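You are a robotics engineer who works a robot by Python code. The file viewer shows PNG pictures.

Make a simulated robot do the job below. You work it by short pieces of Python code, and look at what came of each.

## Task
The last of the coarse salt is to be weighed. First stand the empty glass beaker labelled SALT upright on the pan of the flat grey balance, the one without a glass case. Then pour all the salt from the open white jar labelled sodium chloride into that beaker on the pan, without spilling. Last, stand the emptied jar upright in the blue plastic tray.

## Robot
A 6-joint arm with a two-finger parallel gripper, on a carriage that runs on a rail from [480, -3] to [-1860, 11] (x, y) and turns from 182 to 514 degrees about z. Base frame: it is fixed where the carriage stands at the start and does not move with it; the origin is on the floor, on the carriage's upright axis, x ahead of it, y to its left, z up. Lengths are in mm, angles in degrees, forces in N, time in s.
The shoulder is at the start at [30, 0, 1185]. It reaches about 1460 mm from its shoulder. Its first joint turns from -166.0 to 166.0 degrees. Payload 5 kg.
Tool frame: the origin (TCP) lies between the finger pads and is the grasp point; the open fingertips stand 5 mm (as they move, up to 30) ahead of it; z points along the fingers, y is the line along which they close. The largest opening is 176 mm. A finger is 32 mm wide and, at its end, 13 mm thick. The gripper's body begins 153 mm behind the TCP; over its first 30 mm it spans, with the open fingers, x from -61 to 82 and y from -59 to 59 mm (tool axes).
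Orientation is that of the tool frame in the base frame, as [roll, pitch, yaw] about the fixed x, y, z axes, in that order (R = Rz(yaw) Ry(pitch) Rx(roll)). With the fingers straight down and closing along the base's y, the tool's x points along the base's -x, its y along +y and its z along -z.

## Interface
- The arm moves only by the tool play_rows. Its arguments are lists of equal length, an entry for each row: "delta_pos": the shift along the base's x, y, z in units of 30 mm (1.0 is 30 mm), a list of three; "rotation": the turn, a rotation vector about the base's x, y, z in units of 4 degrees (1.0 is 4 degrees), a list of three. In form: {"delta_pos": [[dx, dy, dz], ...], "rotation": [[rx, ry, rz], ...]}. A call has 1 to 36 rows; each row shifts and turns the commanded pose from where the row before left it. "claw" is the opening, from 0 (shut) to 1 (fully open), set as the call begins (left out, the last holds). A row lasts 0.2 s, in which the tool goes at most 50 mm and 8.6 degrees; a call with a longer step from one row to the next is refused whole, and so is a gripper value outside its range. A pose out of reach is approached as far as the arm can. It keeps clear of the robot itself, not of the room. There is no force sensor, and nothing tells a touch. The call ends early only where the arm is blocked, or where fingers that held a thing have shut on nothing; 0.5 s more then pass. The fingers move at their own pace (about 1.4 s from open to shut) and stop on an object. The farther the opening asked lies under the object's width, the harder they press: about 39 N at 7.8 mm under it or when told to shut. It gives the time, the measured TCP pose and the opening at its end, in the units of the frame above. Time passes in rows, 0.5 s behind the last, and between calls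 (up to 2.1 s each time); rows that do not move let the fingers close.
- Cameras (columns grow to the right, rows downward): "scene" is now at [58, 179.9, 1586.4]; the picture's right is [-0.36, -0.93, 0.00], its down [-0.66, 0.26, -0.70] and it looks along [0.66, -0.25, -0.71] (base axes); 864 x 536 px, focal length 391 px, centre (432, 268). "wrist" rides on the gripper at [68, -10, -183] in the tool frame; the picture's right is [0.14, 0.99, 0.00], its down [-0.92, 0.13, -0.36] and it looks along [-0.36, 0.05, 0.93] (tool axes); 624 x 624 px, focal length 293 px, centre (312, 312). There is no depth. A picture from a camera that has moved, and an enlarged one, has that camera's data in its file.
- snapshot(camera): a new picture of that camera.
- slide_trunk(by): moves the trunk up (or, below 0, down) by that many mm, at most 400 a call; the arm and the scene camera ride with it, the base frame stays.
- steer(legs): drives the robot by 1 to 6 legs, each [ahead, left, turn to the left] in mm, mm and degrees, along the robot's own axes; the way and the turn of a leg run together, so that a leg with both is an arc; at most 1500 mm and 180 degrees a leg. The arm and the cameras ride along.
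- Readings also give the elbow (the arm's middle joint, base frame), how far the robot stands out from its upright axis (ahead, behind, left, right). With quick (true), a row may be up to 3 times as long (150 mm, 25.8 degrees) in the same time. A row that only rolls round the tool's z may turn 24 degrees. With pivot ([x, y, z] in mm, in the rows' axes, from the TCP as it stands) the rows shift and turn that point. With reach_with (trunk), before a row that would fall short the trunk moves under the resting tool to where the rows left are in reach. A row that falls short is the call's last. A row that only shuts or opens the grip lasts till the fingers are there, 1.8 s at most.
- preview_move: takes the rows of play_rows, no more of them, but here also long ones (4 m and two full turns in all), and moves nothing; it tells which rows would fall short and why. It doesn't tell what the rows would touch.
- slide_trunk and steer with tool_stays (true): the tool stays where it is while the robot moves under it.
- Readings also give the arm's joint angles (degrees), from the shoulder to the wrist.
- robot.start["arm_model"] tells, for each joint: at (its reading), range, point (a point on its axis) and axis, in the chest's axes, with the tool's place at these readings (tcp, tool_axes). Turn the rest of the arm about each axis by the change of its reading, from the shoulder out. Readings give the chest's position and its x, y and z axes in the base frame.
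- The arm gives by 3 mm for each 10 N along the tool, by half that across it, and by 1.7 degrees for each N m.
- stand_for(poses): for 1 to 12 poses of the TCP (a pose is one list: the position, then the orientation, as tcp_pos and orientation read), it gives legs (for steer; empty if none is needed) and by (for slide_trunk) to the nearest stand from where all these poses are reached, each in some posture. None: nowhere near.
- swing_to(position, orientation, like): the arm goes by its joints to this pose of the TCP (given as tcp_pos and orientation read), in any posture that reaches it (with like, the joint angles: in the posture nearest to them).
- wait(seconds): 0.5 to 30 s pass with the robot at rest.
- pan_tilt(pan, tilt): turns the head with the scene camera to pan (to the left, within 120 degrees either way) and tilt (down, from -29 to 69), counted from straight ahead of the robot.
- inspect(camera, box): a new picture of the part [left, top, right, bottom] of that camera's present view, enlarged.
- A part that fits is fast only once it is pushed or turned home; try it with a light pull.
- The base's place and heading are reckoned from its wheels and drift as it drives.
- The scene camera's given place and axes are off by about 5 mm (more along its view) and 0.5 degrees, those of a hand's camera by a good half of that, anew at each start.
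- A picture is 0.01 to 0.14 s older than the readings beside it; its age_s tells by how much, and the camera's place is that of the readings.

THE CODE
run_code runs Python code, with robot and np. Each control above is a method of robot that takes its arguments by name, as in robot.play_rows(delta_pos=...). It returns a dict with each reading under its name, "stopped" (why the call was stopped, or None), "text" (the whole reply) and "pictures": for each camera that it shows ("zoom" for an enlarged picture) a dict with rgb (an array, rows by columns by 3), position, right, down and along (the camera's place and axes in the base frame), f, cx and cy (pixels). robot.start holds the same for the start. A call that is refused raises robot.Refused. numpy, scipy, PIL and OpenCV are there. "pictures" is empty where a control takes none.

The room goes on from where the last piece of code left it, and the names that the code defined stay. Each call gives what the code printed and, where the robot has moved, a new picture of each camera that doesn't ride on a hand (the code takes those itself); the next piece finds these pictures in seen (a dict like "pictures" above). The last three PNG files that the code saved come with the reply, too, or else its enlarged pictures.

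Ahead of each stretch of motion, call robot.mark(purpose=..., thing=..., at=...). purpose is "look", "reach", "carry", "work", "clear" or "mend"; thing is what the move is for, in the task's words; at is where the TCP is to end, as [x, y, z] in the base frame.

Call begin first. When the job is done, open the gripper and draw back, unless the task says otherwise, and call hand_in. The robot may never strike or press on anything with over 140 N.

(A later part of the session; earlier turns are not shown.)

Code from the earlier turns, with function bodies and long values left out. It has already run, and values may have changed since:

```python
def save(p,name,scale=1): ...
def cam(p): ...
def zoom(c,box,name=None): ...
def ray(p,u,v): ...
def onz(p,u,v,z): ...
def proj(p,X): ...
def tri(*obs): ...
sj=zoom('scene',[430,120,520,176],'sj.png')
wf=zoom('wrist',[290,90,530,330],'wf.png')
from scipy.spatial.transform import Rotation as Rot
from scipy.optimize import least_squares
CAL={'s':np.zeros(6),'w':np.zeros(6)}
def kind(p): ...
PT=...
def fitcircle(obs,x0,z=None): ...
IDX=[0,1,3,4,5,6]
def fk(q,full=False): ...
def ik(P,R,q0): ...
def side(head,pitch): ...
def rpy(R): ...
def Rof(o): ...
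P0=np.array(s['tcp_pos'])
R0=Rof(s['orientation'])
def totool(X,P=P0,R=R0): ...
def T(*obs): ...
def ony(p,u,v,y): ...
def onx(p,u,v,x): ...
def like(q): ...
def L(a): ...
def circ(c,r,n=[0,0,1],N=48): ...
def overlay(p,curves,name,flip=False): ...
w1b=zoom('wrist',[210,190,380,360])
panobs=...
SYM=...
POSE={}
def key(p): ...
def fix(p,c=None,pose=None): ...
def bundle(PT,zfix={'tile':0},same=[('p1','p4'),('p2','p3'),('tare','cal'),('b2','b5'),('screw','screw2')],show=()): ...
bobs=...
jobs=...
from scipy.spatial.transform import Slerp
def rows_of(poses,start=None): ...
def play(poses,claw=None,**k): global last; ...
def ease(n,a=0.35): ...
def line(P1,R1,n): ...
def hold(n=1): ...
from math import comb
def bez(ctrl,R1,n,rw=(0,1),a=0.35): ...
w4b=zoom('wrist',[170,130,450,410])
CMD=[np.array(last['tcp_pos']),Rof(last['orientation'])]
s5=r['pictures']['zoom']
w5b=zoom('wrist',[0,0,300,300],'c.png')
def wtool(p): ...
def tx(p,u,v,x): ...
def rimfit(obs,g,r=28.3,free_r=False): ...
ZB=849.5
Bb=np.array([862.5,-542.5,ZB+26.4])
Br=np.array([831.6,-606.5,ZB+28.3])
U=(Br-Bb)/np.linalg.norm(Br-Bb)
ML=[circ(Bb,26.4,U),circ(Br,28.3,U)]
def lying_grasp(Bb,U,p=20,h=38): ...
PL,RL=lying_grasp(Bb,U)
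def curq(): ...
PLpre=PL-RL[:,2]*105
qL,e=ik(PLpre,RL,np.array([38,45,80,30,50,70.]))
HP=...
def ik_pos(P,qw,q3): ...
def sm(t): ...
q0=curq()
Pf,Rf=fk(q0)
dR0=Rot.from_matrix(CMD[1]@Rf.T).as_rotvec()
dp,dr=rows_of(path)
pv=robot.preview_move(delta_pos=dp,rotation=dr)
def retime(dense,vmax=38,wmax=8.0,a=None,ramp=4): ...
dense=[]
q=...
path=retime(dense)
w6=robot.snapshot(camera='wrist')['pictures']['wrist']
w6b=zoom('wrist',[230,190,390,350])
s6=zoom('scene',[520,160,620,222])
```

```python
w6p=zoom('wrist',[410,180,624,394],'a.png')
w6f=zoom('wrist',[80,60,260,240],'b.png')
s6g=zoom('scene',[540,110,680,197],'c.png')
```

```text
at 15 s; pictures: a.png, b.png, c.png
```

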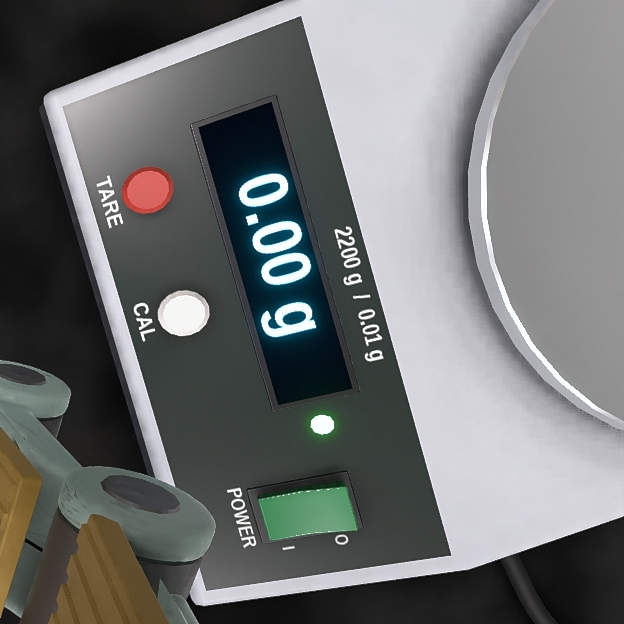

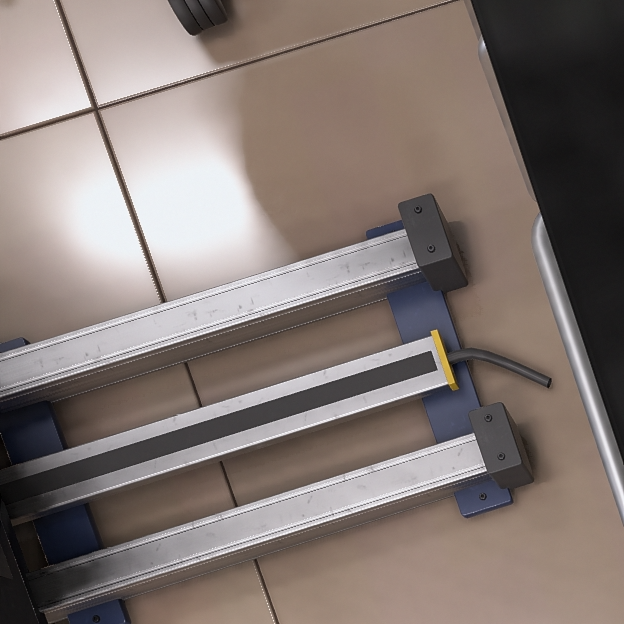

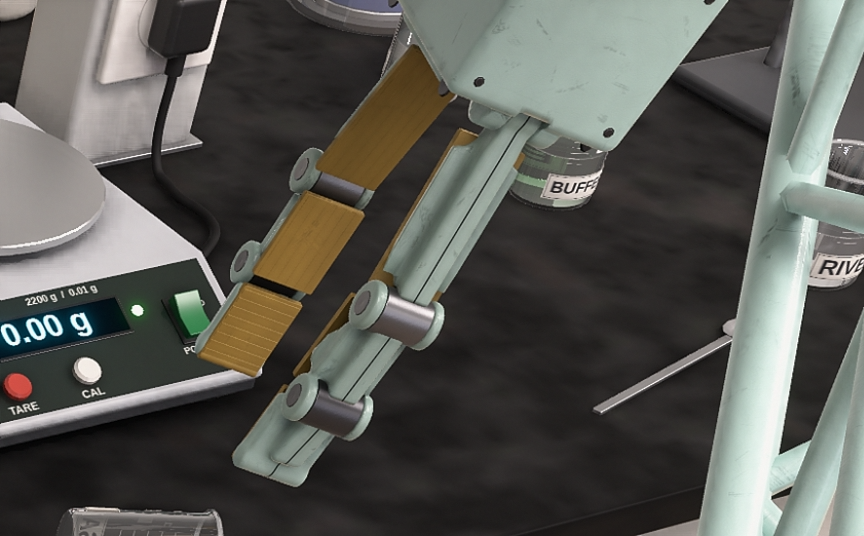

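```python
add={'tare':[(w6p,146,190),(w4b,286,112)],'cal':[(w6p,182,313.5),(w4b,187.5,122)],'led':[(w6p,322,424.5),(w4b,143,180.5)],'p1':[(w6p,301,16),(w4b,423,212)],'p2':[(w6p,63,107),(w4b,371,48)],'p4':[(w6p,451,555),(w4b,98,217.5)],'screw':[(w4b,451,197)],
'bolt1':[(w6f,483,496)],'b2':[(w6f,501.5,456.5)],'b3':[(w6f,488,418)],'b4':[(w6f,431,248)],'b5':[(w6f,418,209)]}
for k,v in add.items(): PT[k]+=v
PT['tile2']=[(w6f,96,107),(wf,522,238.5)]
PT['lrim']=[(s6,461,358),(w6b,289,433)]
import inspect as _i
def bundle(PT,zfix={'tile':0,'tile2':0},same=[('p1','p4'),('p2','p3'),('tare','cal'),('b2','b5'),('screw','screw2')],show=()):
    names=list(PT);X0=np.array([T(*PT[n])[0] for n in names])
    keys=sorted({key(o[0]) for n in names for o in PT[n]}-{None});nk=len(keys);ns=len(SYM);o0=12+6*nk+3*ns
    def res(x):
        c={'s':x[:6],'w':x[6:12]};pose=dict(zip(keys,x[12:12+6*nk].reshape(-1,6)));S=x[12+6*nk:o0].reshape(-1,3);X=x[o0:].reshape(-1,3);r=[];cache={}
        for n,P in zip(names,X):
            for p,u,v in PT[n]:
                if id(p) not in cache: cache[id(p)]=fix(p,c,pose)
                r.extend((proj(cache[id(p)],P)-[u,v])/np.hypot(1.0,p['f']*0.0004))
        for (g,obs),P in zip(SYM,S):
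            for p,u,v,sx,sy in obs:
                if -id(p) not in cache: cache[-id(p)]=fix(p,c,{})
                r.extend((proj(cache[-id(p)],P0+R0@(P*[sx,sy,1]))-[u,v])/(2.5 if kind(p)=='w' else 5))
        r.extend((S[0]-[16,88,5])/[1,1,1])
        D=dict(zip(names,X))
        for n,z in zfix.items(): r.append((D[n][2]-z)/1.5)
        for a,b in same: r.append((D[a][2]-D[b][2])/0.5)
        r+=list(x[:6]/[4,4,7,.4,.4,.4])+list(x[6:12]/[2.3,2.3,4,.25,.25,.25])
        for k in keys: r.extend(pose[k]/[.8,.8,.8,.15,.15,.15])
        return np.array(r)
    o=least_squares(res,np.r_[np.zeros(12+6*nk),np.ravel([g for g,_ in SYM]),X0.ravel()],x_scale='jac')
    C=np.linalg.inv(o.jac.T@o.jac);sd=np.sqrt(np.diag(C))
    CAL['s']=o.x[:6];CAL['w']=o.x[6:12];POSE.clear();POSE.update(zip(keys,o.x[12:12+6*nk].reshape(-1,6)))
    D=dict(zip(names,o.x[o0:].reshape(-1,3)))
    print('cost',o.cost,len(o.fun)-len(o.x));print(CAL['s'].round(2).tolist());print(CAL['w'].round(2).tolist(),sd[6:12].round(2).tolist());print([v.round(2).tolist() for v in POSE.values()],o.x[12+6*nk:o0])
    for i,n in enumerate(names):
        if n in show: print(n,D[n].round(1),sd[o0+3*i:o0+3+3*i].round(1))
    return D
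D=bundle(PT,show=('rim','p1','p4','weight','tile','lrim'))
panobs+=[(w6p,[(556,2),(510,85),(486,180),(500,280),(550,368),(620,423)])]
print('pan',fitcircle(panobs,[1170,-655,925,80])[0])
print('bbase',fitcircle(bobs,[856,-497,850,25])[0])
print('jar base',fitcircle(jobs,[1150,-430,852,35])[0])
o,d=ray(fix(w1b),514,448);print('pan edge',o+d*630)
o,d=ray(fix(w1b),375,127);print('beaker bottom front',o+d*266)
q6=fix(w6b);zc=D['lrim'][2]
print([onz(q6,u,v,zc-1) for u,v in [(228,162),(423,192),(193,400),(390,430),(184,417),(394,449)]])
```

```text
cost 31.02976577511801 109
[0.34, -3.62, -3.96, 0.26, 0.56, 0.41]
[1.26, -1.42, 4.04, 0.07, -0.02, 0.14] [0.34, 0.5, 0.96, 0.1, 0.09, 0.06]
[[-0.4, -0.6, 0.19, 0.15, 0.01, -0.08], [1.59, 0.32, -0.37, 0.03, -0.08, -0.05], [-0.38, -0.12, 0.24, -0.04, 0.01, -0.09], [0.42, 0.01, -0.0, -0.07, 0.15, -0.12]] [ 16.3  88.8   4.9  16.4  91.1 -34.   16.   92.7 -85.   17.8 106.2 -40. ]
tile [ 381.9 -431.6    0.5] [2.3 2.3 1.5]
rim [ 851.7 -497.2  920.9] [0.8 0.6 0.8]
p1 [1050.1 -563.5  907.4] [1.1 0.8 1. ]
p4 [1049.5 -748.7  907.5] [1.1 1.1 1. ]
weight [ 961.5 -306.9  898.8] [1.1 0.8 1. ]
lrim [ 829.9 -604.8  878.2] [0.8 0.7 1.1]
pan [1163.8 -658.8  920.    85.3]
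bbase [ 853.  -497.6  851.8   26.4]
jar base [1190.5 -413.7  852.1   37.4]
pan edge [1201.3 -583.4  920.6]
beaker bottom front [ 833.7 -488.9  849.3]
[array([ 837.2, -532.8,  877.2]), array([ 883.5, -555.9,  877.2]), array([ 808.7, -588.6,  877.2]), array([ 855.6, -612.6,  877.2]), array([ 805. , -592.1,  877.2]), array([ 855.1, -617.7,  877.2])]
at 15 s; pictures: none, as the robot has not moved
```

```python
ZB=850.
Bb=np.array([861.7,-541.5,ZB+26.4]);Br=np.array([830,-605,ZB+28.3]);U=(Br-Bb)/np.linalg.norm(Br-Bb)
ML=[circ(Bb,26.4,U),circ(Br,28.3,U)]
PL,RL=lying_grasp(Bb,U);print(PL)
CMD[0]=CMD[0]+[1.2,-1.0,0.2]
play(line(PL,RL,8))
w7b=zoom('wrist',[210,210,410,410]);overlay(w7b,ML,'a.png')
s7=zoom('scene',[520,160,620,222],'b.png')
```

```text
[ 843.2 -578.6  887.9]
t 17.3 stopped None tcp [842.7, -578.4, 888.3] err [-0.5  0.2  0.4] rot err [0.2 0.1 0.2] width 86.2 q [41.3, 64.2, 0.0, 59.6, 20.2, 63.0, 64.7] chest [0.1, 0.4, 1185.2]
at 17 s; pictures: scene, a.png, b.png
```

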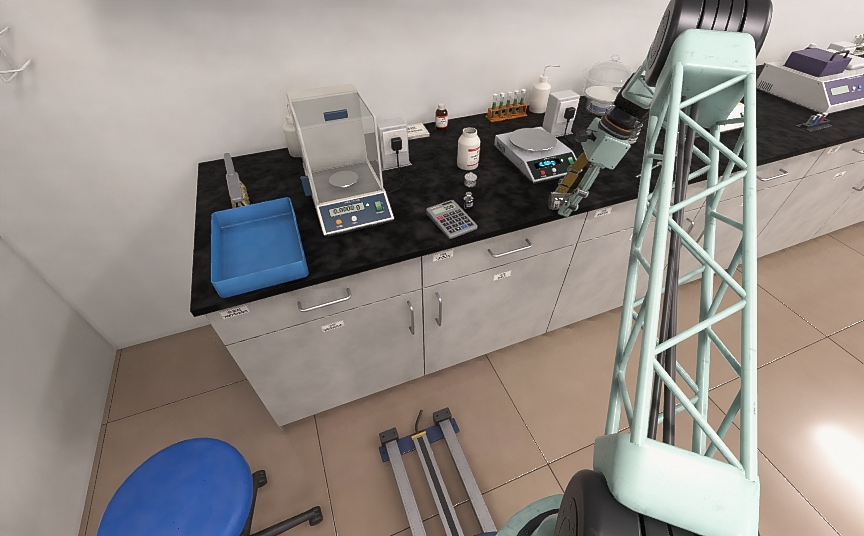

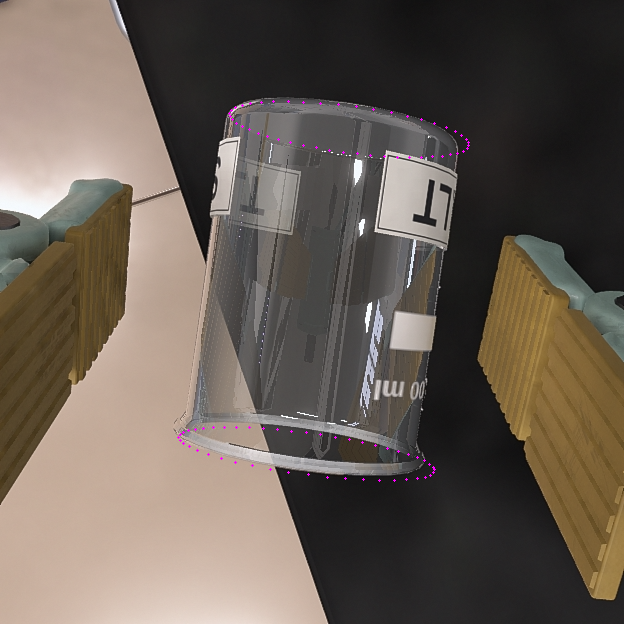

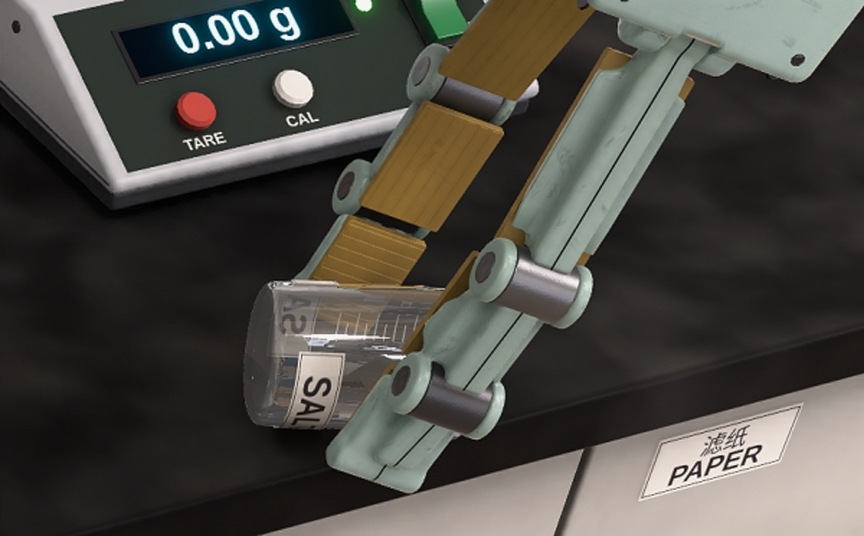

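```python
play(hold(1),claw=0);print(last['text'])
w8b=zoom('wrist',[210,210,410,410]);overlay(w8b,ML,'a.png')
s8=zoom('scene',[520,160,620,222],'b.png')
```

```text
t 18.9 stopped None tcp [842.4, -578.2, 888.1] err [-0.8  0.4  0.2] rot err [ 0.3  0.3 -0. ] width 54.2 q [41.4, 64.1, 0.0, 59.8, 20.3, 62.8, 64.9] chest [0.2, 0.4, 1185.1]
time_s: 18.9
tcp_pos: [842.4, -578.2, 888.1]
orientation: [-179.6, -18.6, 63.3]
width: 54.2
joint angles: [41.4, 64.1, 0.0, 59.8, 20.3, 62.8, 64.9]
elbow: [483.9, -397.5, 1427.8]
joints allow a turn about the tool's z of: [100.0, -230.0]
trunk travel left (down, up): [-152.0, 198.0]
robot x, y, heading: [2.5, -0.6, 0.0]
stands out: [892.0, 2091.0, 352.0, 746.0]
chest position: [0.2, 0.4, 1185.1]
chest axes: [[1.0, 0.0, 0.0], [0.0, 1.0, 0.0], [0.0, 0.0, 1.0]]
head pan, tilt: [-21.1, 45.3]
at 19 s; pictures: scene, a.png, b.png
```

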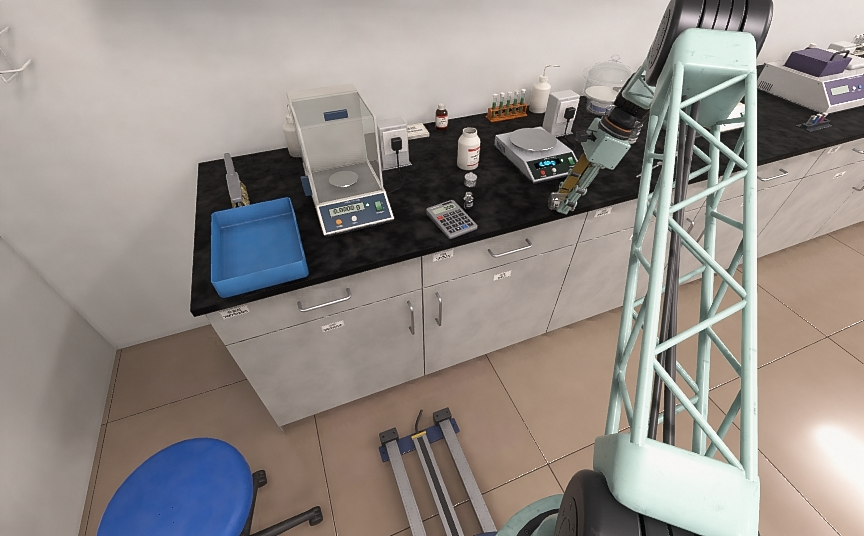

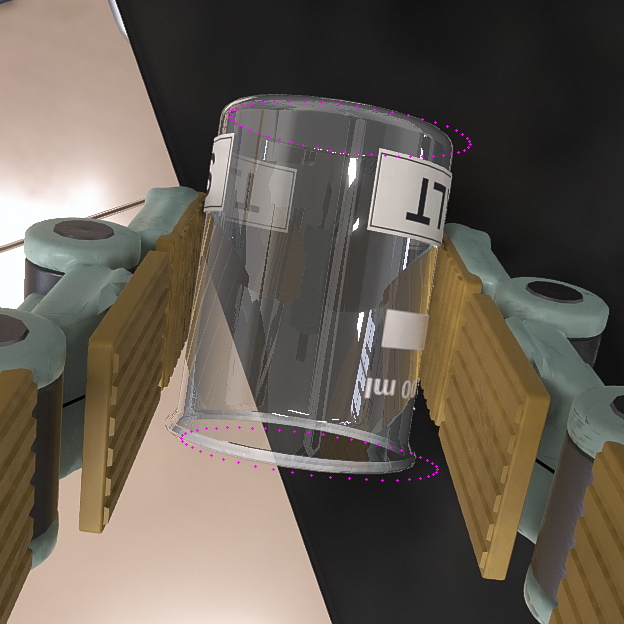

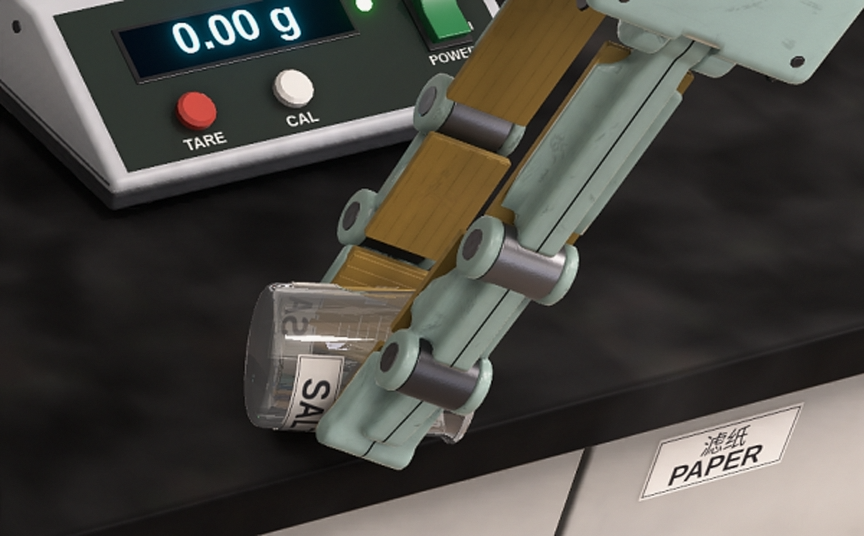

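```python
PAN=np.array([1164.,-659.,920.])
robot.mark(purpose='carry',thing='glass beaker labelled SALT',at=[1155,-654,962])
c0=CMD[0].copy()
play(bez([c0+[0,0,14],c0+[48,-16,26]],RL,7))
w9b=zoom('wrist',[210,210,410,410],'a.png')
s9=zoom('scene',[520,160,620,222],'b.png')
```

```text
t 20.7 stopped None tcp [890.7, -593.4, 914.1] err [-0.5  1.2  0.2] rot err [ 0.2  0.  -0. ] width 54.2 q [40.2, 68.1, 0.0, 46.6, 19.0, 71.0, 69.2] chest [0.3, 0.4, 1185.1]
at 21 s; pictures: scene, a.png, b.png
```

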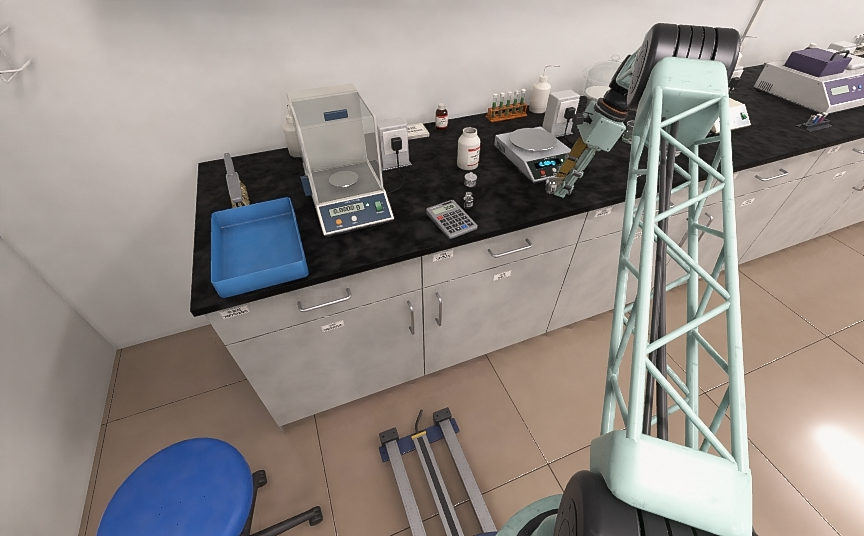

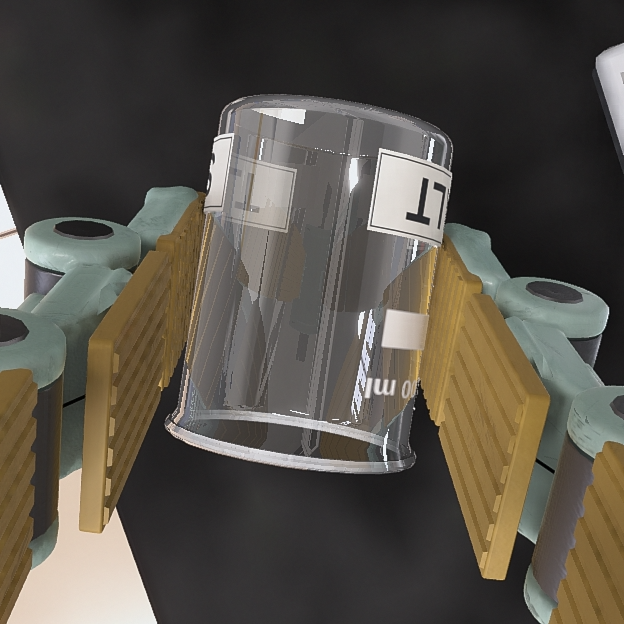

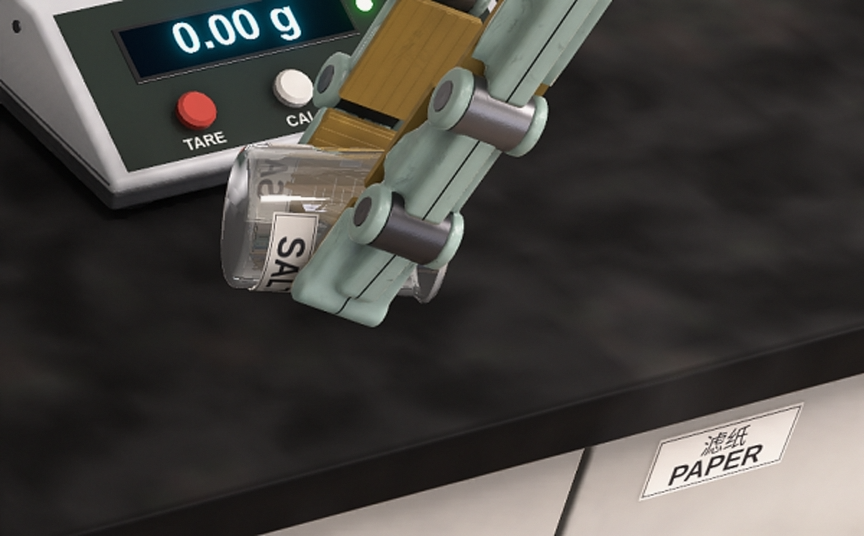

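```python
Bt=RL.T@(Bb-PL);Ut=RL.T@U;Bt=Bt-Ut*1.0;print(Bt,Ut)
hd=np.degrees(np.arctan2(PAN[1]-0.4,PAN[0]-30.2));RP=side(hd,20)
Pp=PAN-RP@Bt;print(Pp,hd)
Pend=Pp+[0,0,12]
qE,e=ik(Pend,RP,np.array([30,70,62,0,-22,0.]));print(qE)
q0,e=ik(CMD[0],CMD[1],curq());print(q0)
def bz(C,u): m=len(C)-1;return sum(comb(m,i)*(1-u)**(m-i)*u**i*np.array(C[i]) for i in range(m+1))
C=[CMD[0],CMD[0]+[5,0,45],CMD[0]+[25,8,95],Pend+[-75,35,50],Pend]
dense=[];q=q0.copy();qs=[]
for t in np.linspace(0,1,81):
    tt=np.sin(t*np.pi/2)*0.6+0.4*t
    qw=[q0[3]+(qE[3]-q0[3])*np.sin(min(1,t/.5)*np.pi/2),q0[4]+(qE[4]-q0[4])*tt,q0[5]+(qE[5]-q0[5])*np.sin(min(1,t/.9)*np.pi/2)]
    P=bz(C,t);q=ik_pos(P,qw,q[:3]);R=fk(q)[1];dense.append((P,R))
    pts=P+np.vstack([circ(Bt,27,Ut),circ(Bt+Ut*72,29,Ut),HP])@R.T
    def floor_(p): return np.where((p[:,0]>970)&(p[:,1]<-550)&(p[:,1]>-765),np.where(p[:,0]>1065,920,np.clip(890+(p[:,0]-985)*.5,885,912)),850)
    if round(t*80)%5==0: print(round(t,2),P,q,round(np.linalg.norm(fk(q)[0]-P),1),'clear',round((pts[:,2]-floor_(pts)).min()),'tilt',round(np.degrees(np.arccos(min(1,(R@Ut)[2])))))
path=retime(dense,vmax=28,wmax=6.5);print(len(path))
dp,dr=rows_of(path);print(robot.preview_move(delta_pos=dp,rotation=dr)['text'])
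```

```text
[36.6  0.  24.3] [-0.9  0.  -0.3]
[1155.1 -653.8  962.8] -30.1815999514086
[ 30.2  68.2  66.    0.  -24.2  -0. ]
[40.3 68.2 46.3 19.  71.  69.2]
0.0 [ 891.2 -594.6  913.9] [40.3 68.2 46.3 19.  71.  69.2] 0.0 clear 25 tilt 88
0.06 [ 892.9 -594.5  925.2] [38.9 64.3 53.2 15.3 63.  61.6] 0.0 clear 33 tilt 83
0.12 [ 896.  -594.2  936.5] [37.5 60.9 59.3 11.7 55.1 54.2] 0.0 clear 40 tilt 76
0.19 [ 901.  -594.1  947.6] [36.3 58.1 64.7  8.4 47.3 46.9] 0.0 clear 48 tilt 69
0.25 [ 908.4 -594.3  958.3] [35.2 55.8 69.4  5.6 39.6 39.9] 0.0 clear 56 tilt 62
0.31 [ 918.5 -595.   968.3] [34.4 54.  73.4  3.2 32.2 33.3] 0.0 clear 64 tilt 55
0.38 [ 931.4 -596.3  977.5] [33.7 52.8 76.6  1.5 25.  27.1] 0.0 clear 72 tilt 49
0.44 [ 947.1 -598.4  985.5] [33.2 52.2 78.9  0.4 18.1 21.3] 0.0 clear 71 tilt 42
0.5 [ 965.5 -601.4  992.3] [32.8 52.2 80.5  0.  11.6 16.2] 0.0 clear 50 tilt 36
0.56 [ 986.5 -605.2  997.5] [32.3 52.7 81.1  0.   5.4 11.6] 0.0 clear 44 tilt 31
0.62 [1009.5 -609.9 1001. ] [31.9 53.7 81.   0.  -0.3  7.8] 0.0 clear 36 tilt 25
0.69 [1034.2 -615.4 1002.6] [31.5 55.2 80.1  0.  -5.6  4.7] 0.0 clear 38 tilt 20
0.75 [1059.9 -621.9 1002.1] [ 31.1  57.2  78.5   0.  -10.3   2.4] 0.0 clear 31 tilt 15
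0.81 [1085.8 -629.   999.2] [ 30.8  59.5  76.1   0.  -14.6   0.8] 0.0 clear 30 tilt 11
0.88 [1111.  -636.8  993.8] [ 30.5  62.2  73.2   0.  -18.4   0.1] 0.0 clear 27 tilt 7
0.94 [1134.5 -645.2  985.7] [ 30.3  65.1  69.8   0.  -21.6  -0. ] 0.0 clear 21 tilt 3
1.0 [1155.1 -653.8  974.8] [ 30.2  68.2  66.    0.  -24.2  -0. ] 0.0 clear 12 tilt 0
25
every row is in reach
at 21 s; pictures: scene
```

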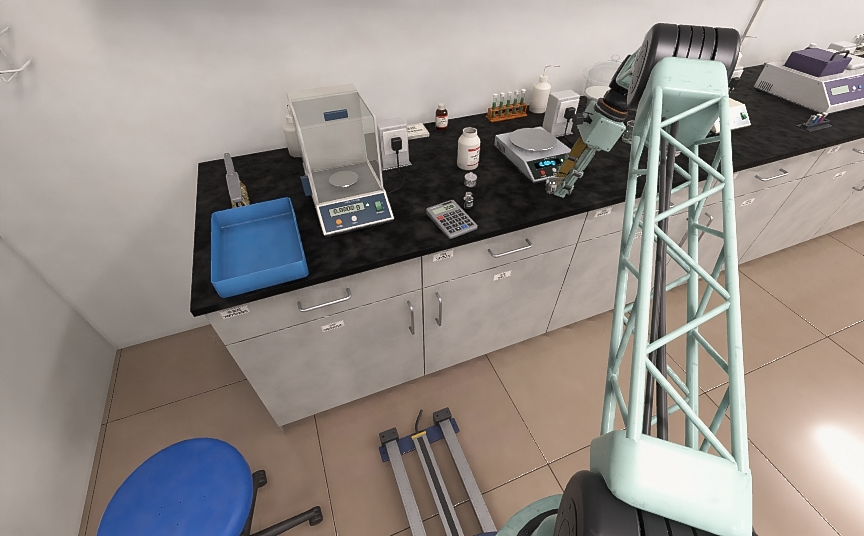

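```python
play(path)
Pm,Rm=np.array(last['tcp_pos']),Rof(last['orientation'])
MH=[Pm+circ(Bt,26.4,Ut)@Rm.T,Pm+circ(Bt+Ut*71,28.3,Ut)@Rm.T,circ(PAN,85.3)]
w10=zoom('wrist',[170,150,450,430]);overlay(w10,MH,'a.png')
w10b=zoom('wrist',[210,210,410,410],'b.png')
s10=zoom('scene',[490,105,590,167]);overlay(s10,MH,'c.png')
```

```text
t 26.1 stopped None tcp [1153.0, -655.1, 976.2] err [-2.1 -1.3  1.4] rot err [0.2 0.1 0.1] width 54.2 q [30.2, 68.1, 0.0, 66.2, -0.4, -24.2, 0.4] chest [0.1, 0.5, 1185.2]
at 26 s; pictures: scene, a.png, b.png, c.png
```

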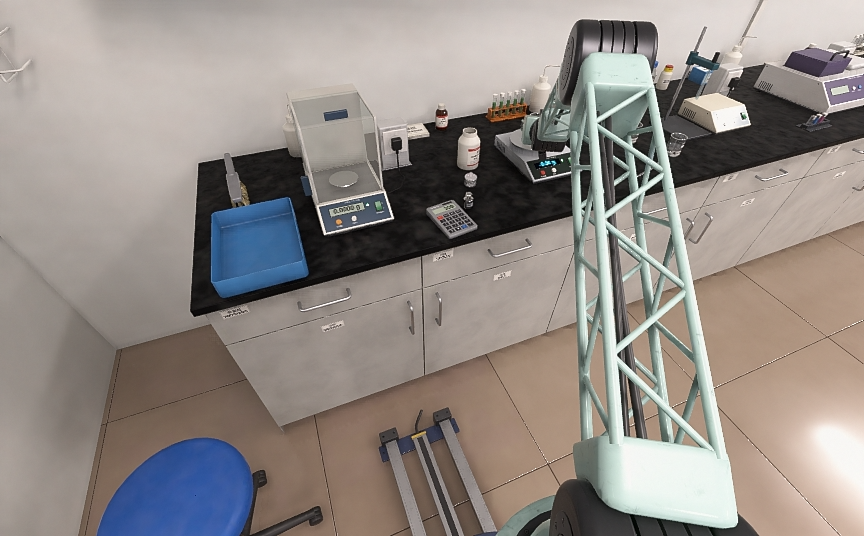

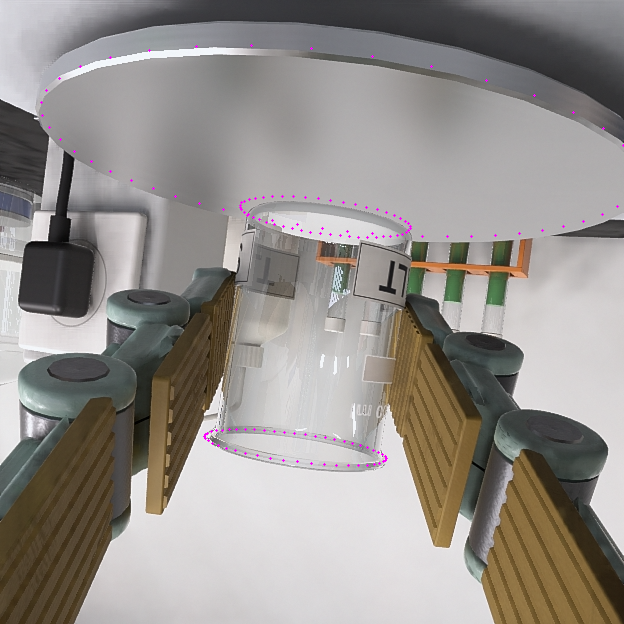

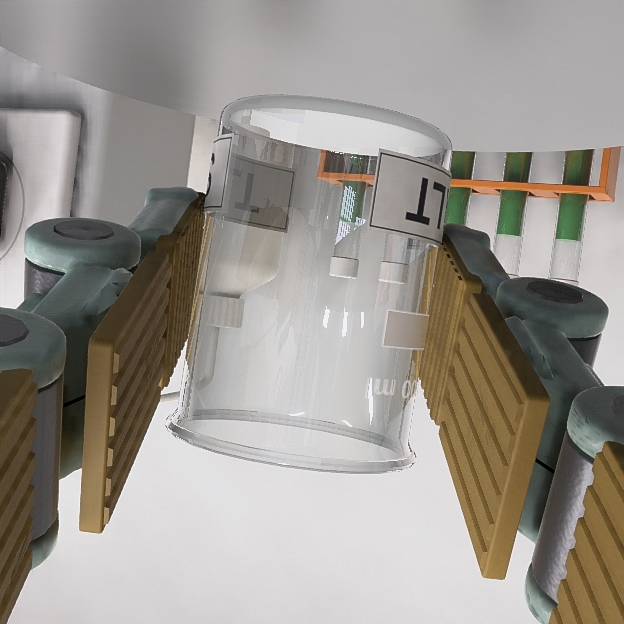

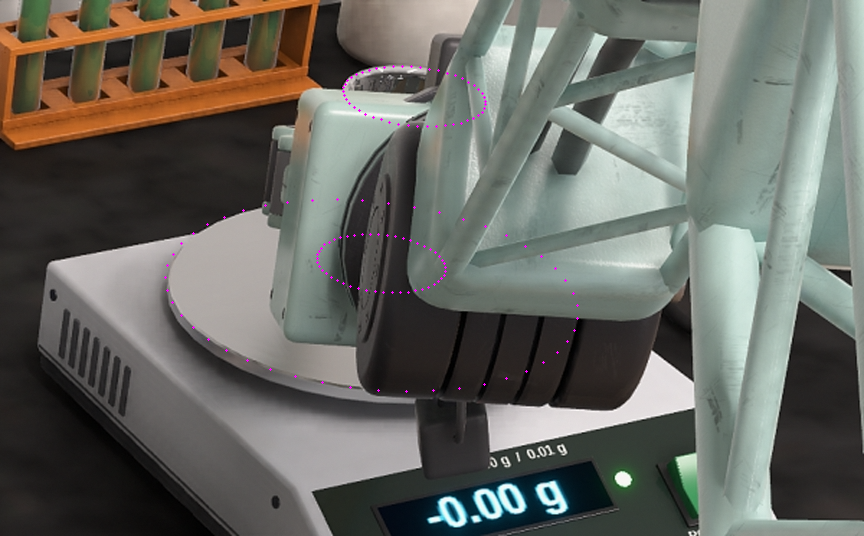

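```python
play(line(CMD[0]+[1,0.5,-13.6],RP,5))
w11=zoom('wrist',[170,150,450,430],'a.png')
s11=zoom('scene',[500,120,590,176],'c.png')
```

```text
t 27.2 stopped None tcp [1154.7, -653.5, 965.1] err [-1.4 -0.2  3.9] rot err [-0.1 -0.1 -0. ] width 54.2 q [30.2, 68.8, 0.0, 65.9, 0.1, -24.8, -0.1] chest [0.0, 0.5, 1185.2]
at 27 s; pictures: scene, a.png, c.png
```

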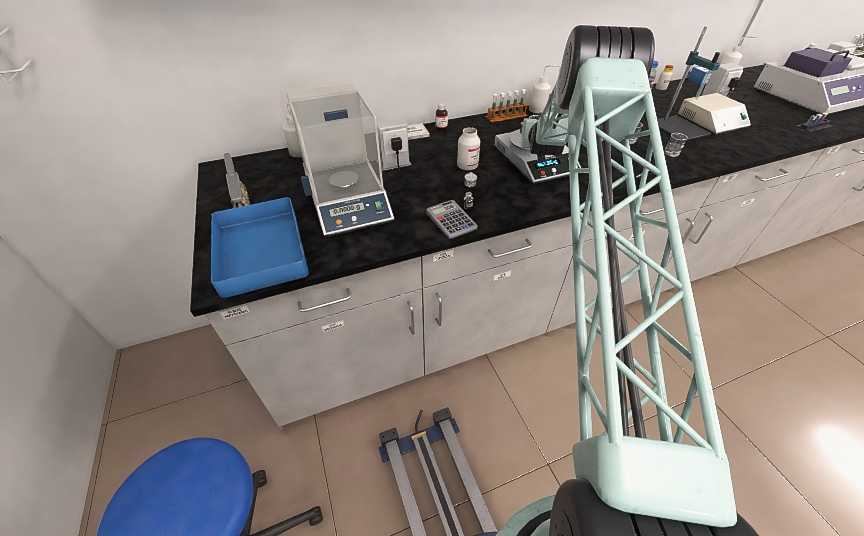

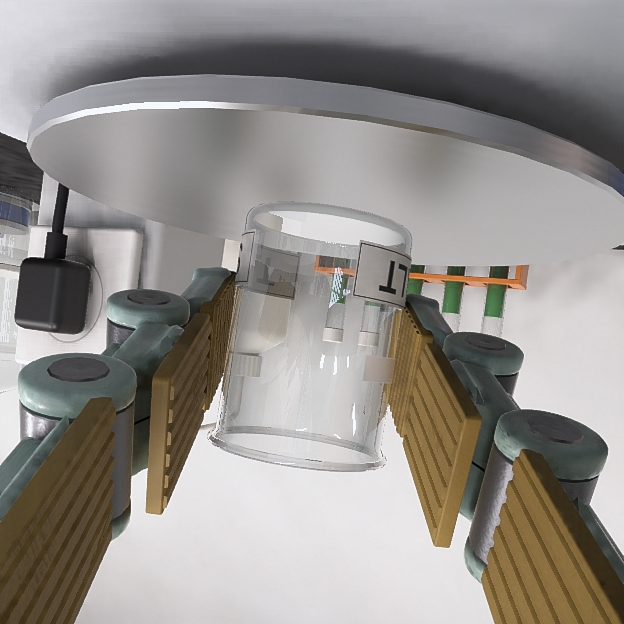

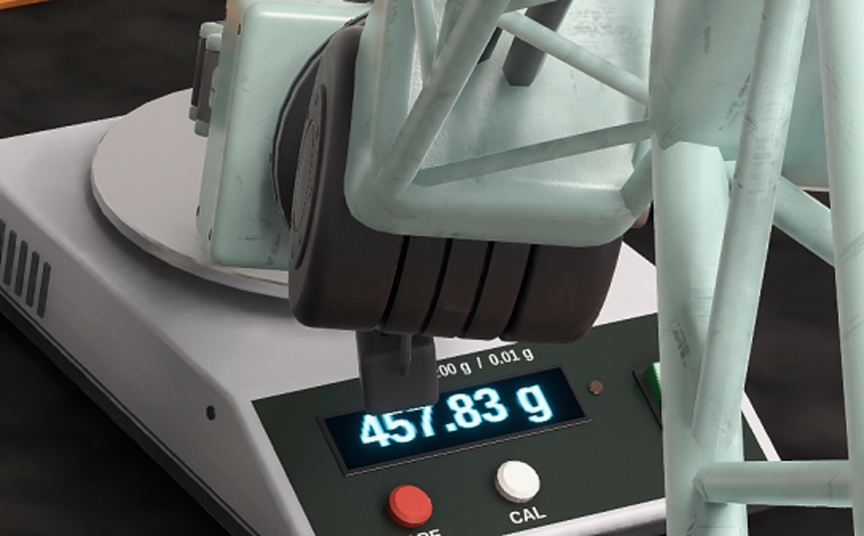

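```python
Pb=np.array([1082,-608,988.])
robot.mark(purpose='clear',thing='glass beaker labelled SALT',at=L(Pb))
play(hold(1)+line(Pb,RP,6),claw=112)
w12=robot.snapshot(camera='wrist')['pictures']['wrist'];save(w12,'a.png')
BC=np.array([1163.3,-659.,921.])
MBP=[circ(BC,26.4),circ(BC+[0,0,71.5],28.3),circ(PAN,85.3)]
w12b=zoom('wrist',[220,190,400,370]);overlay(w12b,MBP,'b.png')
s12=zoom('scene',[480,105,600,180]);overlay(s12,MBP,'c.png')
def profile(p,pts,c):
    q=fix(p);out=[]
    for u,v in pts:
        o,d=ray(q,u,v);t=((np.array(c[:2])-o[:2])@d[:2])/(d[:2]@d[:2]);X=o+t*d;out.append((round(float(np.linalg.norm(X[:2]-c[:2])),1),round(float(X[2]),1)))
    return out
JC=np.array([1190.5,-413.7,850])
print(profile(sj,[(262,415),(273,195),(315,138),(317,100),(451,105),(450,142),(482,200),(461,430)],JC))
```

```text
t 29.8 stopped None tcp [1079.5, -607.0, 989.4] err [-2.5  1.   1.4] rot err [-0.1 -0.  -0.1] width 111.9 q [30.0, 61.1, 0.0, 83.5, 0.5, -34.7, -0.4] chest [0.1, 0.5, 1185.1]
[(37.4, 856.0), (37.6, 945.2), (23.7, 967.4), (23.8, 981.7), (23.8, 982.2), (24.6, 968.4), (37.9, 947.3), (38.2, 854.3)]
at 30 s; pictures: scene, a.png, b.png, c.png
```

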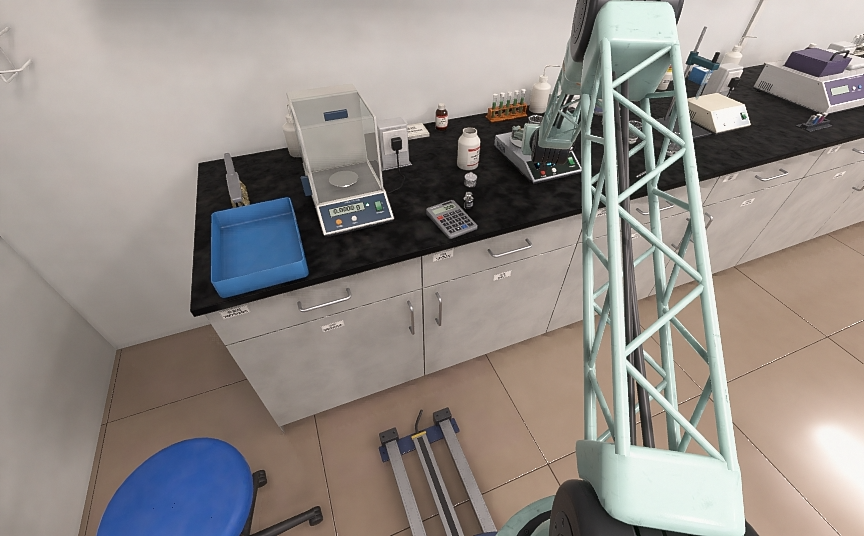

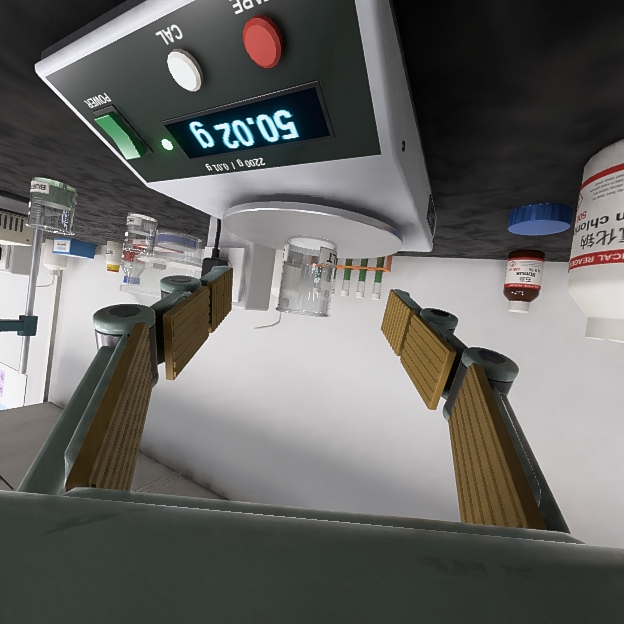

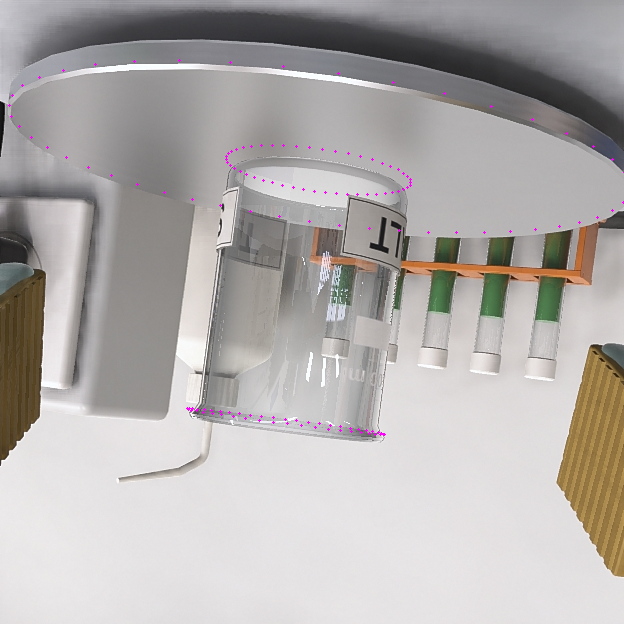

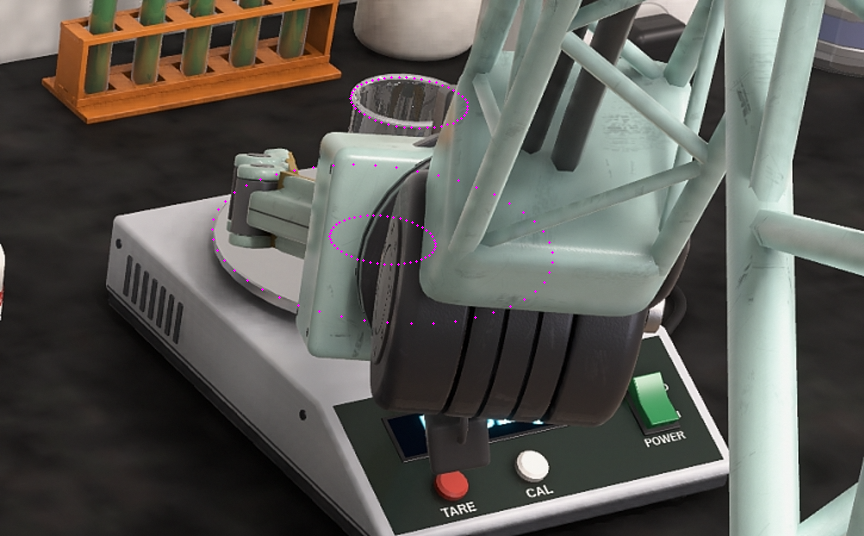

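```python
RJ=side(0,15);PJ=JC+[0,0,68]-RJ[:,2]*7
Jt=RJ.T@(JC-PJ);Jt_u=RJ.T@np.array([0,0,1.])
RIM=np.array([1163.5,-659.3,992.5])
def pourpose(hd,sgn,tilt,off,hgt):
    h=np.radians(hd);a=np.array([np.cos(h),np.sin(h),0]);lft=np.array([-np.sin(h),np.cos(h),0]);d=-sgn*lft   # sgn=+1: jar on the left, tips to the right
    R=Rot.from_rotvec(a*np.radians(tilt)*sgn).as_matrix()@side(hd,15)
    lip_t=Jt+Jt_u*132+np.array([0,-sgn*23.8,0])
    return RIM+d*off+[0,0,hgt]-R@lip_t,R
for hd_,sg_ in [(-25,1),(-30,1),(-35,1),(-40,1),(-10,-1)]:
    q=np.array([28,65,70,0,-35,0.]);print(hd_,sg_)
    for tl in (0,45,90,120,150,165,175):
        P,R=pourpose(hd_,sg_,tl,-12,8);q,e=ik(P,R,q);print('  ',tl,P,q,round(e,1),fk(q,True)[2][4])
```

```text
-25 1
   0 [1172.5 -624.   938.3] [ 29.9  72.   65.8  -8.6 -33.1   6. ] 0.0 [ 881.  -488.1 1024.6]
   45 [1188.1 -590.5  973.4] [ 31.3  71.5  65.6 -27.  -39.3  64.3] 0.0 [ 870.9 -509.8 1034.4]
   90 [1188.7 -589.2 1024.3] [ 32.6  72.4  64.6 -29.7 -51.1 109.7] 0.0 [ 860.8 -531.5 1024.3]
   120 [1180.2 -607.5 1052.2] [ 33.1  73.6  63.8 -25.  -58.  135.9] 0.0 [ 857.1 -539.3 1009.1]
   150 [1166.9 -636.1 1066.3] [ 33.1  74.9  63.  -17.4 -62.5 161. ] 0.0 [ 857.1 -539.2  991.5]
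   165 [1159.5 -651.8 1066.7] [ 32.9  75.5  62.8 -12.9 -63.6 173.3] 0.0 [ 858.6 -536.1  983.4]
   175 [1154.7 -662.1 1064.5] [ 32.7  75.8  62.7  -9.8 -63.9 181.5] 0.0 [ 860.  -533.   978.6]
-30 1
   0 [1175.5 -624.9  938.3] [ 28.2  72.2  65.3   3.3 -32.5  -2.3] 0.0 [ 897.  -464.1 1024.6]
   45 [1194.  -592.9  973.4] [ 29.6  71.5  65.7 -16.7 -37.7  57.5] 0.0 [ 885.  -484.9 1034.4]
   90 [1194.7 -591.7 1024.3] [ 31.   72.2  65.3 -21.2 -49.5 104.1] 0.0 [ 873.1 -505.6 1024.3]
   120 [1184.6 -609.2 1052.2] [ 31.5  73.3  64.7 -17.3 -56.9 130.7] 0.0 [ 868.7 -513.1 1009.1]
   150 [1168.9 -636.4 1066.3] [ 31.5  74.6  64.  -10.1 -62.  155.9] 0.0 [ 868.8 -513.   991.5]
   165 [1160.2 -651.5 1066.7] [ 31.3  75.2  63.6  -5.7 -63.5 168.4] 0.0 [ 870.5 -510.   983.4]
   175 [1154.5 -661.4 1064.5] [ 31.1  75.5  63.4  -2.6 -63.9 176.6] 0.0 [ 872.2 -507.1  978.6]
-35 1
   0 [1178.5 -626.1  938.3] [ 26.5  72.7  64.   15.4 -32.4 -10.9] 0.0 [ 915.  -441.6 1024.6]
   45 [1199.7 -595.8  973.4] [ 27.9  71.7  65.1  -6.1 -36.4  50.2] 0.0 [ 901.3 -461.3 1034.4]
   90 [1200.5 -594.7 1024.3] [ 29.3  72.2  65.3 -12.5 -48.2  98.4] 0.0 [ 887.6 -480.9 1024.3]
   120 [1188.9 -611.2 1052.2] [ 29.8  73.2  64.9  -9.4 -56.  125.5] 0.0 [ 882.6 -488.  1009.1]
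   150 [1170.9 -637.  1066.3] [ 29.8  74.5  64.2  -2.7 -61.7 151. ] 0.0 [ 882.7 -487.9  991.5]
   165 [1160.9 -651.2 1066.7] [ 29.6  75.1  63.7   1.6 -63.4 163.4] 0.0 [ 884.6 -485.1  983.4]
   175 [1154.4 -660.6 1064.5] [ 29.4  75.5  63.4   4.6 -64.  171.7] 0.0 [ 886.6 -482.3  978.6]
-40 1
   0 [1181.3 -627.5  938.3] [ 25.   73.4  62.   27.5 -32.9 -19.6] 0.0 [ 935.  -420.8 1024.6]
   45 [1205.1 -599.2  973.4] [ 26.3  72.2  63.7   5.  -35.4  42.4] 0.0 [ 919.5 -439.2 1034.4]
   90 [1206.  -598.1 1024.3] [ 27.6  72.5  64.6  -3.6 -47.1  92.5] 0.0 [ 904.2 -457.5 1024.3]
   120 [1193.  -613.6 1052.2] [ 28.1  73.4  64.4  -1.5 -55.2 120.1] 0.0 [ 898.6 -464.1 1009.1]
   150 [1172.8 -637.7 1066.3] [ 28.1  74.7  63.6   4.7 -61.4 145.9] 0.0 [ 898.7 -464.   991.5]
   165 [1161.6 -651.  1066.7] [ 27.9  75.4  63.1   8.8 -63.3 158.5] 0.0 [ 900.9 -461.4  983.4]
   175 [1154.3 -659.8 1064.5] [ 27.7  75.8  62.7  11.7 -64.2 166.8] 0.0 [ 903.1 -458.8  978.6]
-10 -1
   0 [1150.6 -693.4  938.3] [ 38.4  76.   54.9 -51.9 -35.8  38. ] 0.0 [ 833.9 -637.5 1024.6]
   45 [1144.2 -729.8  973.4] [ 37.2  74.2  58.2 -29.2 -35.  -24.5] 0.0 [ 838.1 -613.9 1034.4]
   90 [1144.  -731.2 1024.3] [ 36.   73.9  60.5 -15.6 -45.5 -79. ] 0.0 [ 842.2 -590.4 1024.3]
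   120 [1147.5 -711.3 1052.2] [  35.6   74.7   60.8  -15.4  -54.1 -108.3] 0.0 [ 843.7 -581.8 1009.1]
   150 [1152.9 -680.3 1066.3] [  35.6   76.    60.   -20.1  -61.1 -135. ] 0.0 [ 843.7 -581.9  991.5]
   165 [1156.  -663.2 1066.7] [  35.8   76.7   59.2  -23.7  -63.6 -147.7] 0.0 [ 843.1 -585.3  983.4]
   175 [1157.9 -651.9 1064.5] [  35.9   77.2   58.6  -26.4  -64.7 -156.1] 0.0 [ 842.5 -588.7  978.6]
at 30 s; pictures: none, as the robot has not moved
```

```python
CMD[0]=CMD[0]+[-1.8,0,1.2]
def handpts(wd):
    pts=[]
    for sy in(1,-1):
        for sx in(1,-1):
            for z in np.arange(-70,31,10): pts+=[[sx*17,sy*wd/2,z],[sx*17,sy*(wd/2+(14 if z>0 else 31)),z]]
            for t in np.linspace(0,1,6): pts.append([sx*17,sy*((wd/2+31)*(1-t)+55*t),-70-85*t])
            for z in(-155,-195,-235): pts+=[[sx*40,sy*59,z],[sx*40,sy*20,z]]
        for z in(-178,-210): pts.append([96,-10+sy*17,z])
    return np.array(pts,float)
def cyl(p,c,r,z1): 
    dr=np.hypot(p[:,0]-c[0],p[:,1]-c[1])-r;dz=p[:,2]-z1;return np.where((dr>0)&(dz>0),np.hypot(dr,dz),np.maximum(dr,dz)).min()
def box(p,lo,hi):
    d=np.maximum(np.array(lo)-p,p-np.array(hi));return (np.linalg.norm(np.maximum(d,0),axis=1)+np.minimum(d.max(1),0)).min()
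OB={'jar':lambda p:cyl(p,JC,37.6,982),'beaker':lambda p:cyl(p,RIM,28.5,993),'pan':lambda p:cyl(p,PAN,86,921),'bal':lambda p:box(p,[980,-757,850],[1265,-555,909]),'dish':lambda p:cyl(p,[1072,-366],22,893),'wt':lambda p:cyl(p,[961,-307],15,899),'bench':lambda p:box(p,[824,-3000,0],[1600,510,850])}
path=bez([[1050,-500,985],[1020,-400,965],[1110,-413.7,940],PJ],RJ,15,rw=(0,0.7))
for P,R in path:
    H=P+handpts(112)@R.T;print(P,{k:round(float(f(H))) for k,f in OB.items()})
dp,dr=rows_of(path);print(np.linalg.norm(dr,axis=1)*4,np.linalg.norm(dp,axis=1)*30)
```

```text
[1079.1 -604.1  989. ] {'jar': 96, 'beaker': 55, 'pan': 43, 'bal': 54, 'dish': 148, 'wt': 179, 'bench': 110}
[1075.9 -592.6  988.5] {'jar': 89, 'beaker': 57, 'pan': 43, 'bal': 53, 'dish': 140, 'wt': 172, 'bench': 109}
[1070.9 -574.6  987.3] {'jar': 79, 'beaker': 63, 'pan': 43, 'bal': 52, 'dish': 128, 'wt': 162, 'bench': 107}
[1065.  -551.6  985.3] {'jar': 69, 'beaker': 72, 'pan': 46, 'bal': 50, 'dish': 111, 'wt': 149, 'bench': 103}
[1059.3 -525.6  982.3] {'jar': 58, 'beaker': 83, 'pan': 51, 'bal': 47, 'dish': 92, 'wt': 136, 'bench': 97}
[1055.4 -498.6  978. ] {'jar': 52, 'beaker': 97, 'pan': 58, 'bal': 43, 'dish': 74, 'wt': 120, 'bench': 89}
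[1055.2 -471.7  972.2] {'jar': 54, 'beaker': 113, 'pan': 68, 'bal': 40, 'dish': 59, 'wt': 99, 'bench': 80}
[1061.8 -446.3  964.1] {'jar': 56, 'beaker': 130, 'pan': 80, 'bal': 44, 'dish': 47, 'wt': 81, 'bench': 70}
[1078.6 -427.1  954.2] {'jar': 51, 'beaker': 138, 'pan': 87, 'bal': 50, 'dish': 38, 'wt': 70, 'bench': 58}
[1102.3 -417.4  944.4] {'jar': 38, 'beaker': 137, 'pan': 82, 'bal': 54, 'dish': 35, 'wt': 61, 'bench': 48}
[1127.5 -413.9  936. ] {'jar': 26, 'beaker': 133, 'pan': 77, 'bal': 55, 'dish': 33, 'wt': 51, 'bench': 39}
[1150.3 -413.3  929.1] {'jar': 18, 'beaker': 131, 'pan': 74, 'bal': 55, 'dish': 33, 'wt': 51, 'bench': 32}
[1168.3 -413.5  924.1] {'jar': 18, 'beaker': 130, 'pan': 72, 'bal': 54, 'dish': 33, 'wt': 50, 'bench': 27}
[1179.8 -413.7  920.9] {'jar': 18, 'beaker': 130, 'pan': 72, 'bal': 54, 'dish': 33, 'wt': 50, 'bench': 24}
[1183.7 -413.7  919.8] {'jar': 18, 'beaker': 130, 'pan': 72, 'bal': 54, 'dish': 34, 'wt': 50, 'bench': 23}
[0.  0.4 1.6 3.4 5.  5.8 5.7 4.8 3.1 0.8 0.  0.  0.  0.  0. ] [ 4.1 11.9 18.7 23.8 26.8 27.6 27.6 27.5 27.3 27.5 26.8 23.8 18.7 11.9  4.1]
at 30 s; pictures: none, as the robot has not moved
```

```python
robot.mark(purpose='reach',thing='white jar labelled sodium chloride',at=L(PJ))
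play(path)
def jarcurves(B,u): return [circ(B+u*3,37.5,u),circ(B+u*96,37.5,u),circ(B+u*118,23.8,u),circ(B+u*132,23.8,u)]
EZ=np.array([0,0,1.])
w13=zoom('wrist',[160,140,460,440]);overlay(w13,jarcurves(JC,EZ),'a.png')
s13=zoom('scene',[430,105,590,204]);overlay(s13,MBP,'b.png')
s13b=zoom('scene',[490,105,590,180],'c.png')
```

```text
t 33.2 stopped None tcp [1183.8, -414.3, 918.8] err [ 0.1 -0.6 -1. ] rot err [ 0.1  0.3 -0. ] width 111.9 q [26.5, 69.8, 0.0, 75.3, -37.8, -44.9, 21.3] chest [0.2, 0.4, 1185.1]
at 33 s; pictures: scene, a.png, b.png, c.png
```

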